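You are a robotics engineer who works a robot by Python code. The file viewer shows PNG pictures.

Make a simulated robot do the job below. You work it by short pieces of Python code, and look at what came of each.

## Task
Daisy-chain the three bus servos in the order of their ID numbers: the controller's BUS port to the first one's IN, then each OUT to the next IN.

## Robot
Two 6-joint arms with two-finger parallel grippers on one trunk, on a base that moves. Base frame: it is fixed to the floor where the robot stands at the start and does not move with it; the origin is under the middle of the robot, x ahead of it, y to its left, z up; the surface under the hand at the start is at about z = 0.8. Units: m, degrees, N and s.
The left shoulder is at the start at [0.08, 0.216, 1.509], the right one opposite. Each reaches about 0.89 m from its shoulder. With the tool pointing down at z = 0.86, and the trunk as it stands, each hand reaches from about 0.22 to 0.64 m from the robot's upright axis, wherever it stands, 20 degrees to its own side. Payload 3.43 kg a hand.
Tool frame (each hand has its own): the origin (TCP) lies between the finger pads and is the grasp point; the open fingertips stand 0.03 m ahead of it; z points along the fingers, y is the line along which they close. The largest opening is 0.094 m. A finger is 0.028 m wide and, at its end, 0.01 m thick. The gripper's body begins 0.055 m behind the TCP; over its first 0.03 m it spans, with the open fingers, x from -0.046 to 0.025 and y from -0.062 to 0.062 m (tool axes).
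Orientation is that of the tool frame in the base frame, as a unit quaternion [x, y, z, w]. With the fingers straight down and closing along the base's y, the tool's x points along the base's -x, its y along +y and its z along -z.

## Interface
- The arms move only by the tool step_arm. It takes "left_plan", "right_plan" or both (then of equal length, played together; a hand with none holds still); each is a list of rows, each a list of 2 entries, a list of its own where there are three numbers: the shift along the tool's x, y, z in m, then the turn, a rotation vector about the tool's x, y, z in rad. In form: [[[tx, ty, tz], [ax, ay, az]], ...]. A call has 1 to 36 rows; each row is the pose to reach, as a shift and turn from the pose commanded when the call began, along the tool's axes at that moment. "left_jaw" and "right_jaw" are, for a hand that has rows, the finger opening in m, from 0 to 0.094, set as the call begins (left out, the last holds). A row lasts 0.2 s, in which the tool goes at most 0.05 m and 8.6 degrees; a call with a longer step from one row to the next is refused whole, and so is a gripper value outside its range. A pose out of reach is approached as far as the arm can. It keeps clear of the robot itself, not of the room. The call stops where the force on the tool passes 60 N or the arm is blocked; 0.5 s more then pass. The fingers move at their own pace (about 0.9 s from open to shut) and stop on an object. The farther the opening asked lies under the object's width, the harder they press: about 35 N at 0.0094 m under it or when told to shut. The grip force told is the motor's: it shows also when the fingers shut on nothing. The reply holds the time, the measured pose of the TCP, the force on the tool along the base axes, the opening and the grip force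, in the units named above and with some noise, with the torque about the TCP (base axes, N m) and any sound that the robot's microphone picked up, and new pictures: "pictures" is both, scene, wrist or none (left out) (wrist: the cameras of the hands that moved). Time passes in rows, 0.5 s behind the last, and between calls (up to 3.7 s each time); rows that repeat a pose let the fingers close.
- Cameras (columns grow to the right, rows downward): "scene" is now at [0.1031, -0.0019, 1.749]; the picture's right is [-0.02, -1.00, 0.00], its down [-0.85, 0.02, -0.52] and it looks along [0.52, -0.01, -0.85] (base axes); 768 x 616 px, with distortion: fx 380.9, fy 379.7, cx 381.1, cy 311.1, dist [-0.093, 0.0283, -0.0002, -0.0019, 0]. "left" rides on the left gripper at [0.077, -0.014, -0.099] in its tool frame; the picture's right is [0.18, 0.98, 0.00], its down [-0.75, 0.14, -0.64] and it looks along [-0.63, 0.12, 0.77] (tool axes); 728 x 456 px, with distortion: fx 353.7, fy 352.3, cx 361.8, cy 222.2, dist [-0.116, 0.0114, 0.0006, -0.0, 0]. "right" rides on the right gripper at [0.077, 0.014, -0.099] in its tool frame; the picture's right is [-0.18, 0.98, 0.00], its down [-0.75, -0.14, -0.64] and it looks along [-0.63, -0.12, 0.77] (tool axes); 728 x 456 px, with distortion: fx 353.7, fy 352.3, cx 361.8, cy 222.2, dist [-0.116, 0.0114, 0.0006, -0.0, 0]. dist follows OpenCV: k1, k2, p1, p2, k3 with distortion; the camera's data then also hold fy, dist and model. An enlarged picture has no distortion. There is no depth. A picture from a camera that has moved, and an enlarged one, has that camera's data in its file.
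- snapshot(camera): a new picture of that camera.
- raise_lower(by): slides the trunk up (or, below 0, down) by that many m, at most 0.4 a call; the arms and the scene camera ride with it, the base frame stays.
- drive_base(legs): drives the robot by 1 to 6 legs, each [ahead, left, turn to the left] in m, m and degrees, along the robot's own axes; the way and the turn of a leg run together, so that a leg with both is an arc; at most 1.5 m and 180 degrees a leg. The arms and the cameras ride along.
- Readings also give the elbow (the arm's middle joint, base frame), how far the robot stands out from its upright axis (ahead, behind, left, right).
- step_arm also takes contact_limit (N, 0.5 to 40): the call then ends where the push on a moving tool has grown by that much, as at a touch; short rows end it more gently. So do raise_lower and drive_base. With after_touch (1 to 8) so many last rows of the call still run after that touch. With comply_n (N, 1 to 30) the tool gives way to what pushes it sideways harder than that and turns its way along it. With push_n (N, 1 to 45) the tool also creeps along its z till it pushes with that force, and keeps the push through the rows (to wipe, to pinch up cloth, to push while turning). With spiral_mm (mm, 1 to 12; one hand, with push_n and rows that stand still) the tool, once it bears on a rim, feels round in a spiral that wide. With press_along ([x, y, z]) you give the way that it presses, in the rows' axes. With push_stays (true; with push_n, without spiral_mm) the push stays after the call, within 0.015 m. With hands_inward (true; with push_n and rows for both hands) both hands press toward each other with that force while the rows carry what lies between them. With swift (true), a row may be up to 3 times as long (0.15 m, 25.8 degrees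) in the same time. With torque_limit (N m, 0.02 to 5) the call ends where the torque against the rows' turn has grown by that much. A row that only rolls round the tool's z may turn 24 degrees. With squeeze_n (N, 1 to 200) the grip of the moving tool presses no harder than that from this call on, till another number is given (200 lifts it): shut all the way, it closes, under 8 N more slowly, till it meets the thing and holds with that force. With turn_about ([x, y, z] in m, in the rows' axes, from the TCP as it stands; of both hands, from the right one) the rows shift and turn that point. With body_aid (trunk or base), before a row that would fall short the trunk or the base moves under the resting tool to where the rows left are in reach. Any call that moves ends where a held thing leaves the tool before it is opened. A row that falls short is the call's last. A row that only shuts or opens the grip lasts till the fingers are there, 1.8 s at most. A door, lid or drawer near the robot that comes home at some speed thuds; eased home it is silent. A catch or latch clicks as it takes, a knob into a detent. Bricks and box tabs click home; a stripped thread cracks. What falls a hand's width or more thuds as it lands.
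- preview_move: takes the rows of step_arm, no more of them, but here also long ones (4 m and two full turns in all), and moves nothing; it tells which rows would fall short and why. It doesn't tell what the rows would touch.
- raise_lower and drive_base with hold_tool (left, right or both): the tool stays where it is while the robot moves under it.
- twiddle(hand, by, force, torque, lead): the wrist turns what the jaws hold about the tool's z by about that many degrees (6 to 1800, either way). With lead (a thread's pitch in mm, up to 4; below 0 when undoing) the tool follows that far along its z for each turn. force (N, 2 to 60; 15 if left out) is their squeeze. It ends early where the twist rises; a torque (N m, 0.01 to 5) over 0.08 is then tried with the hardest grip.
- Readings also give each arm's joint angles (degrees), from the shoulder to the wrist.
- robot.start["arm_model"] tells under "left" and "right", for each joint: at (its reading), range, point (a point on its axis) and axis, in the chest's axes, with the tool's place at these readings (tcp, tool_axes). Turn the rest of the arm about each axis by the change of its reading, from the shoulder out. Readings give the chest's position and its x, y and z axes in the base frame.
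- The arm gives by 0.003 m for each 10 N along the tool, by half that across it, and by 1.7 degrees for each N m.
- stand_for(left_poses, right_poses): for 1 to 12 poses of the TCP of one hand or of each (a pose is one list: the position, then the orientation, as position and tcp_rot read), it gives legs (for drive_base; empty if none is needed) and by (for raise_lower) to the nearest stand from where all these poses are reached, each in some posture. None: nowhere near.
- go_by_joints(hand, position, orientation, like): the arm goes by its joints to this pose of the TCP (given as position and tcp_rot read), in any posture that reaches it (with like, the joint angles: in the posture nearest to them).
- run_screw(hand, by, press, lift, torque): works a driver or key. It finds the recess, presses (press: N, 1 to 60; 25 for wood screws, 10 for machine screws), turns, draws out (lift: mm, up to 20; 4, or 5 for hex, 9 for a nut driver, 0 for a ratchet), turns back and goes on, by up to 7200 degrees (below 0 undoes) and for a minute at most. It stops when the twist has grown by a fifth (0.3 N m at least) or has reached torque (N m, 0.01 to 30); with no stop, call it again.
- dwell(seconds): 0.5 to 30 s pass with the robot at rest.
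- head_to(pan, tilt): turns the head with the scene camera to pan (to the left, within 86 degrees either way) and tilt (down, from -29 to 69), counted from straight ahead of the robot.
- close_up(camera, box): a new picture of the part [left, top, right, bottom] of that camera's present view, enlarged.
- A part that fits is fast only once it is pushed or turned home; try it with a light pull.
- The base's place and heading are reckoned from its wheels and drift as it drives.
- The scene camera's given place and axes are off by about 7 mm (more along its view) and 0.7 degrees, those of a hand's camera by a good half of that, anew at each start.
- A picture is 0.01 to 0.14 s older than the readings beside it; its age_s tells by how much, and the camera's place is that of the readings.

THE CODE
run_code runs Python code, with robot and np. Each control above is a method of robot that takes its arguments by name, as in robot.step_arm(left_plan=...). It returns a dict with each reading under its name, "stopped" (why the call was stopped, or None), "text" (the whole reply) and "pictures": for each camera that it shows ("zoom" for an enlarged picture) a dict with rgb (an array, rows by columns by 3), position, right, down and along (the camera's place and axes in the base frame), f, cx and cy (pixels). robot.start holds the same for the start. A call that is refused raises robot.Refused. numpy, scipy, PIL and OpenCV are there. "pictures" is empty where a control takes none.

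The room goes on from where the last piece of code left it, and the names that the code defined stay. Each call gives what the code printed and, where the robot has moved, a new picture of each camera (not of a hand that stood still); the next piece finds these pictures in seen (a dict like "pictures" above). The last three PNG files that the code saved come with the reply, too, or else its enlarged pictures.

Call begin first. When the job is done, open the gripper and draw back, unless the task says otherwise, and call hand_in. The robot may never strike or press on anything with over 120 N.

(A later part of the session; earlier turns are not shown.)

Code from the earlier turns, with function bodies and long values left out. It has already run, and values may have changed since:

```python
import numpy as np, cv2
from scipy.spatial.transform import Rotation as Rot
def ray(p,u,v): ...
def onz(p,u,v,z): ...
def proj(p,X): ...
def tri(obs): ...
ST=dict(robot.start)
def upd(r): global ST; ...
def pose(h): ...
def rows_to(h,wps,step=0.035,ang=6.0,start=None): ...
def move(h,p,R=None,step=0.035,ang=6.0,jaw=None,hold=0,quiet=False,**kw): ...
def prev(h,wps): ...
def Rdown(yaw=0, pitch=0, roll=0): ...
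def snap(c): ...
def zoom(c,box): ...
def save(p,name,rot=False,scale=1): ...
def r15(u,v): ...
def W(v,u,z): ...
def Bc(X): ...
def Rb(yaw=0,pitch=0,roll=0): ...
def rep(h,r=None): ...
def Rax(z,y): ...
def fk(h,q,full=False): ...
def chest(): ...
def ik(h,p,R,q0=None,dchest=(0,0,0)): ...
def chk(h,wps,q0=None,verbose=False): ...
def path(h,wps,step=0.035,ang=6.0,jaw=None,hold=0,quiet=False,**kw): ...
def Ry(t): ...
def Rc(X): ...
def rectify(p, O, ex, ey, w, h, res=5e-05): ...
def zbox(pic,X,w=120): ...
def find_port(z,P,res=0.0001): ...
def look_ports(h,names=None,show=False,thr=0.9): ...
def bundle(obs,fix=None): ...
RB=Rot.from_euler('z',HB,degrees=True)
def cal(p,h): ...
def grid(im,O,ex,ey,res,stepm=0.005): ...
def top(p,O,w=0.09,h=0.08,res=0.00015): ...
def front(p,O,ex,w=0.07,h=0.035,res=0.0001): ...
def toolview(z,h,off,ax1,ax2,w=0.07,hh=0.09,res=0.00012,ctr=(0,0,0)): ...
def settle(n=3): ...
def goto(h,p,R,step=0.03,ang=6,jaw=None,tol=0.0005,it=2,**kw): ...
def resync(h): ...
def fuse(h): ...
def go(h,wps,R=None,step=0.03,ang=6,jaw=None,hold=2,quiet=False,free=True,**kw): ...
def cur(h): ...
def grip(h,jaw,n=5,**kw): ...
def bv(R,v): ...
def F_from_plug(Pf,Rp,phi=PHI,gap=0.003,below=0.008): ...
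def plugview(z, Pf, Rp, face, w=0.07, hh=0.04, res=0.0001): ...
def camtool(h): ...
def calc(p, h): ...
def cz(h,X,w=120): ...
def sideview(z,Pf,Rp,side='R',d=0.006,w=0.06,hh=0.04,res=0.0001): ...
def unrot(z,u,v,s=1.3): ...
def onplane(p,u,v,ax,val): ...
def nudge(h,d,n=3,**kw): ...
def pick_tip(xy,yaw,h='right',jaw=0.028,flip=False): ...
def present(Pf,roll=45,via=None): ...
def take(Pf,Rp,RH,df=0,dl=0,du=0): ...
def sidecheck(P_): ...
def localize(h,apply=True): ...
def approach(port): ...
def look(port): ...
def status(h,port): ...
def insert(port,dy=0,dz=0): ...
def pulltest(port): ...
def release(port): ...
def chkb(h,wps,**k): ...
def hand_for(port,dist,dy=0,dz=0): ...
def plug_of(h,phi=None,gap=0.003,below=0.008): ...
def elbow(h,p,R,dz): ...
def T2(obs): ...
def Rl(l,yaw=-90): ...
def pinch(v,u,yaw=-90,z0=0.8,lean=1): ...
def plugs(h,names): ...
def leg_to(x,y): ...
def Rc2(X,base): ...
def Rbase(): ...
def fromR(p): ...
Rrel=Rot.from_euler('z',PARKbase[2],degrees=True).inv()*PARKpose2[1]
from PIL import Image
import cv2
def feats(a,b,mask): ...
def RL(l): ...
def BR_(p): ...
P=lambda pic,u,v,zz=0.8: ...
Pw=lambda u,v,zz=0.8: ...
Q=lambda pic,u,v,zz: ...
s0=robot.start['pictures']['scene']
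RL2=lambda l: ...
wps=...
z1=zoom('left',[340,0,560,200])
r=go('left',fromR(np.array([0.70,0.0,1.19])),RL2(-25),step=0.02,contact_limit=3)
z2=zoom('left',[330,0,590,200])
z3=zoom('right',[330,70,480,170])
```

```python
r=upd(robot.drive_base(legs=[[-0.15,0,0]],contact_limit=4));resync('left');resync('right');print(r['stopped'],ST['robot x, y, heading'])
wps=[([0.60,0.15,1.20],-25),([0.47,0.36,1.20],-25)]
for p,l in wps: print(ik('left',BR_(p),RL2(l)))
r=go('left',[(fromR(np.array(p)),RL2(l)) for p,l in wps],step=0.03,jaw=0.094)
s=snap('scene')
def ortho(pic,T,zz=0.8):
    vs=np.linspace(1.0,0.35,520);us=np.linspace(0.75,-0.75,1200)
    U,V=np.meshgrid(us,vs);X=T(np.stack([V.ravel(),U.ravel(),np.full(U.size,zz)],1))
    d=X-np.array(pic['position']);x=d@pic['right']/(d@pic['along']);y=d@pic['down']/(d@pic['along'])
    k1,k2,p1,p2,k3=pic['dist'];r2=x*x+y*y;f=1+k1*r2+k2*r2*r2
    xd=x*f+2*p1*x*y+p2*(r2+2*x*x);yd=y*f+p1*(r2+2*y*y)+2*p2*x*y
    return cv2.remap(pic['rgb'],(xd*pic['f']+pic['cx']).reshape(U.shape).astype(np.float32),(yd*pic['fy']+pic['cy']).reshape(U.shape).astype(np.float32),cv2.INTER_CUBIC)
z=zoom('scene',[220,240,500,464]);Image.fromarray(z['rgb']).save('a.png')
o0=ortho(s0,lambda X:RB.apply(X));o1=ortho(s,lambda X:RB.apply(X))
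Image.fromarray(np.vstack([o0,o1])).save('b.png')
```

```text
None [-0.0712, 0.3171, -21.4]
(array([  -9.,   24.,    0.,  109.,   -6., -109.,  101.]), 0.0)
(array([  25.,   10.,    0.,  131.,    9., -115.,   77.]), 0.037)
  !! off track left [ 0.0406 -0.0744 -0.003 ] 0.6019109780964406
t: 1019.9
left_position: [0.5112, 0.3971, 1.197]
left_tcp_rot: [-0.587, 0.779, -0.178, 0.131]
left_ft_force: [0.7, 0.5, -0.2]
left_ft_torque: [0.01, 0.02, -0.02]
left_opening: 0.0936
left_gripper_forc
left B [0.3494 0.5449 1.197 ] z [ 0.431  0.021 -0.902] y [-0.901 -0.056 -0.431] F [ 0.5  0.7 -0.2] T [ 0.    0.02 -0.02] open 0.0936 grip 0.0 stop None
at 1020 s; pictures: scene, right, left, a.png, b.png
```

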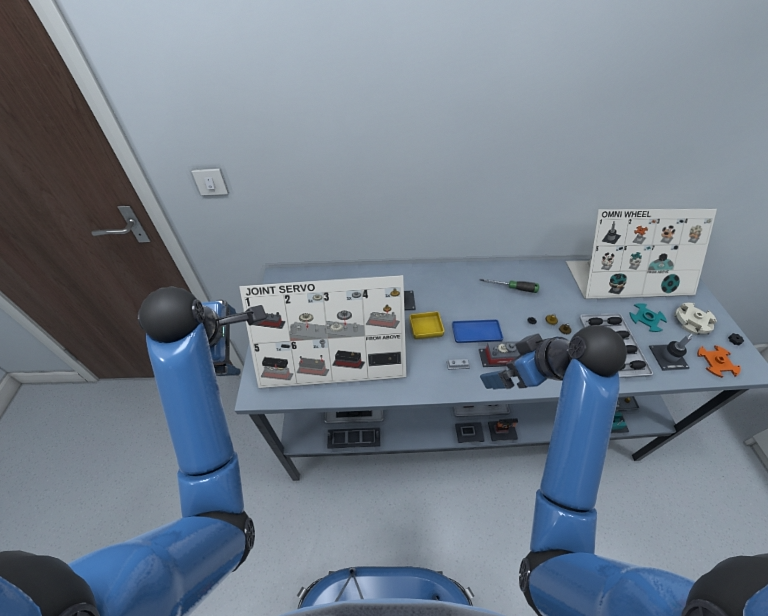

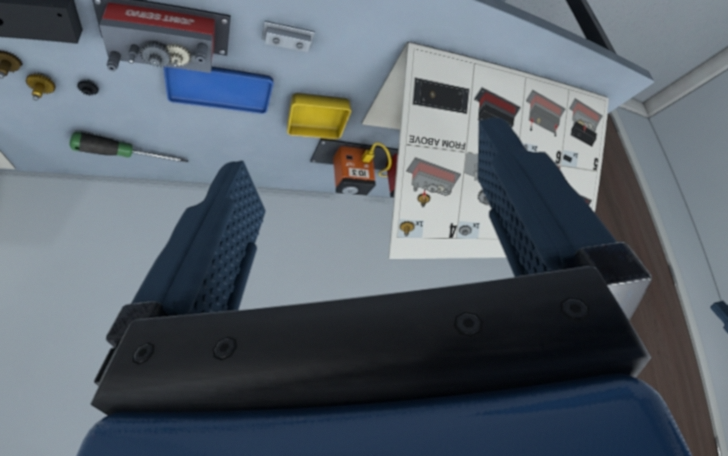

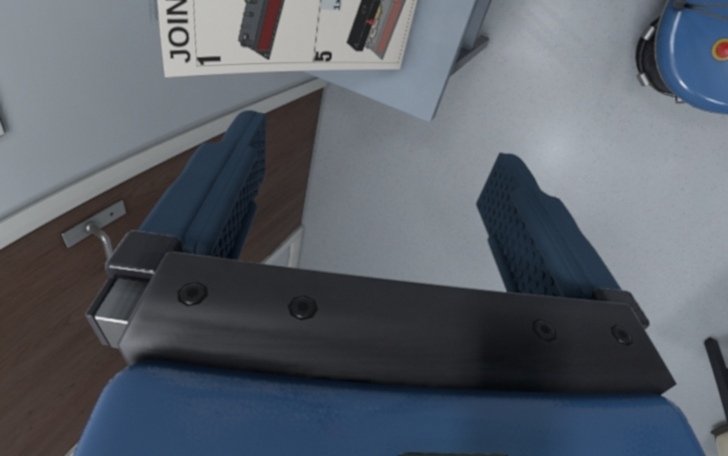

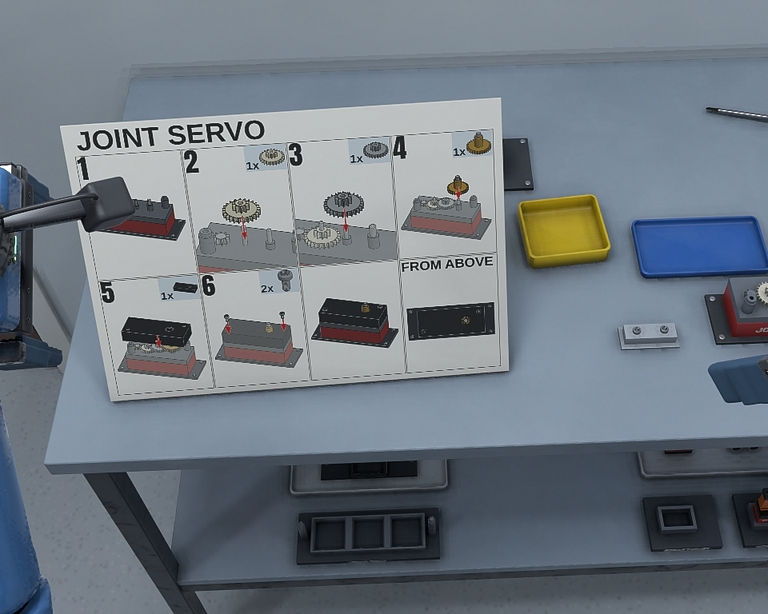

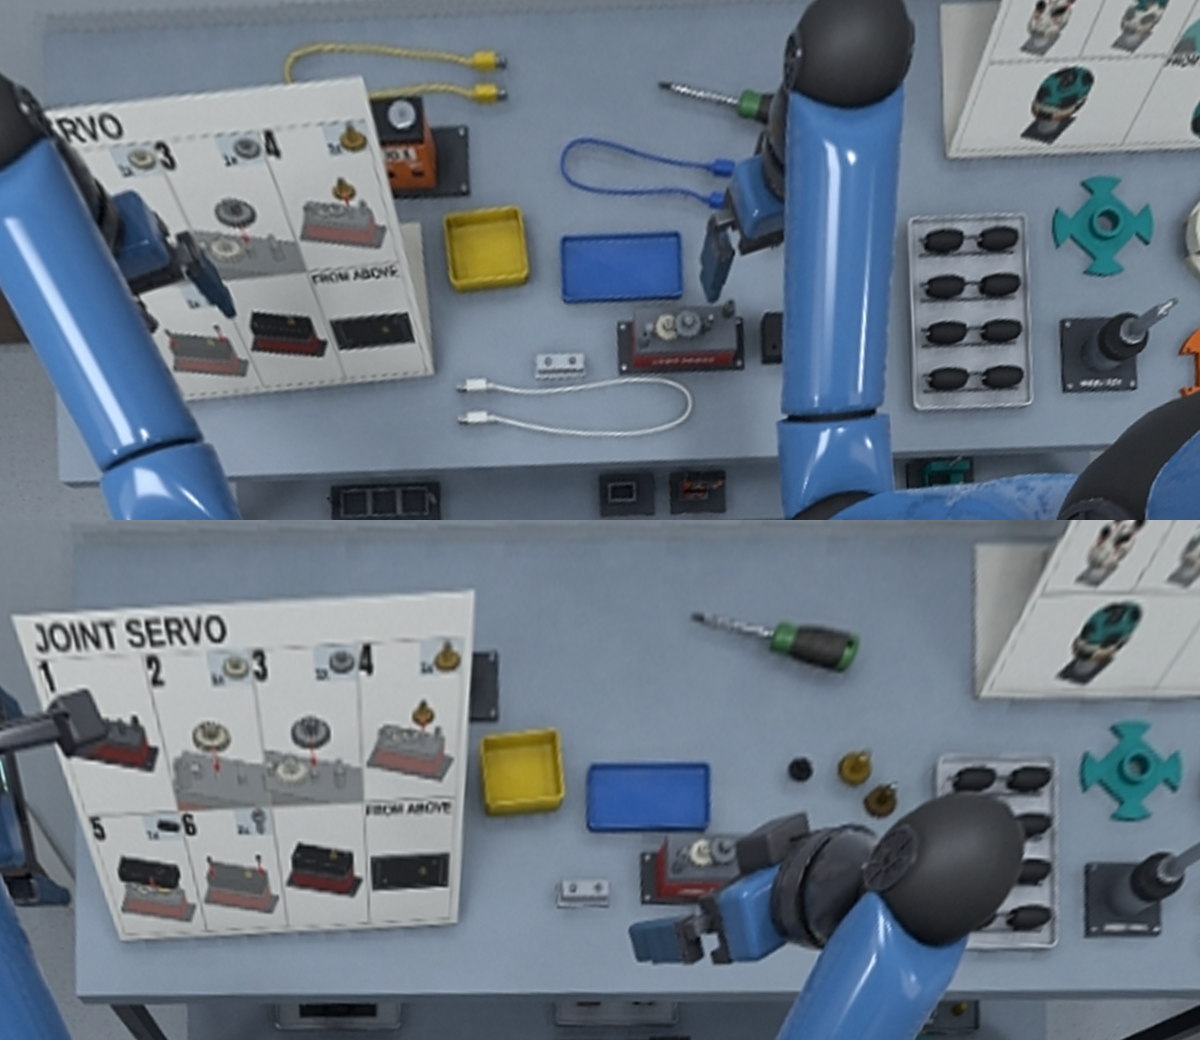

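Request:
hand_in()

```text
Handed in.
```

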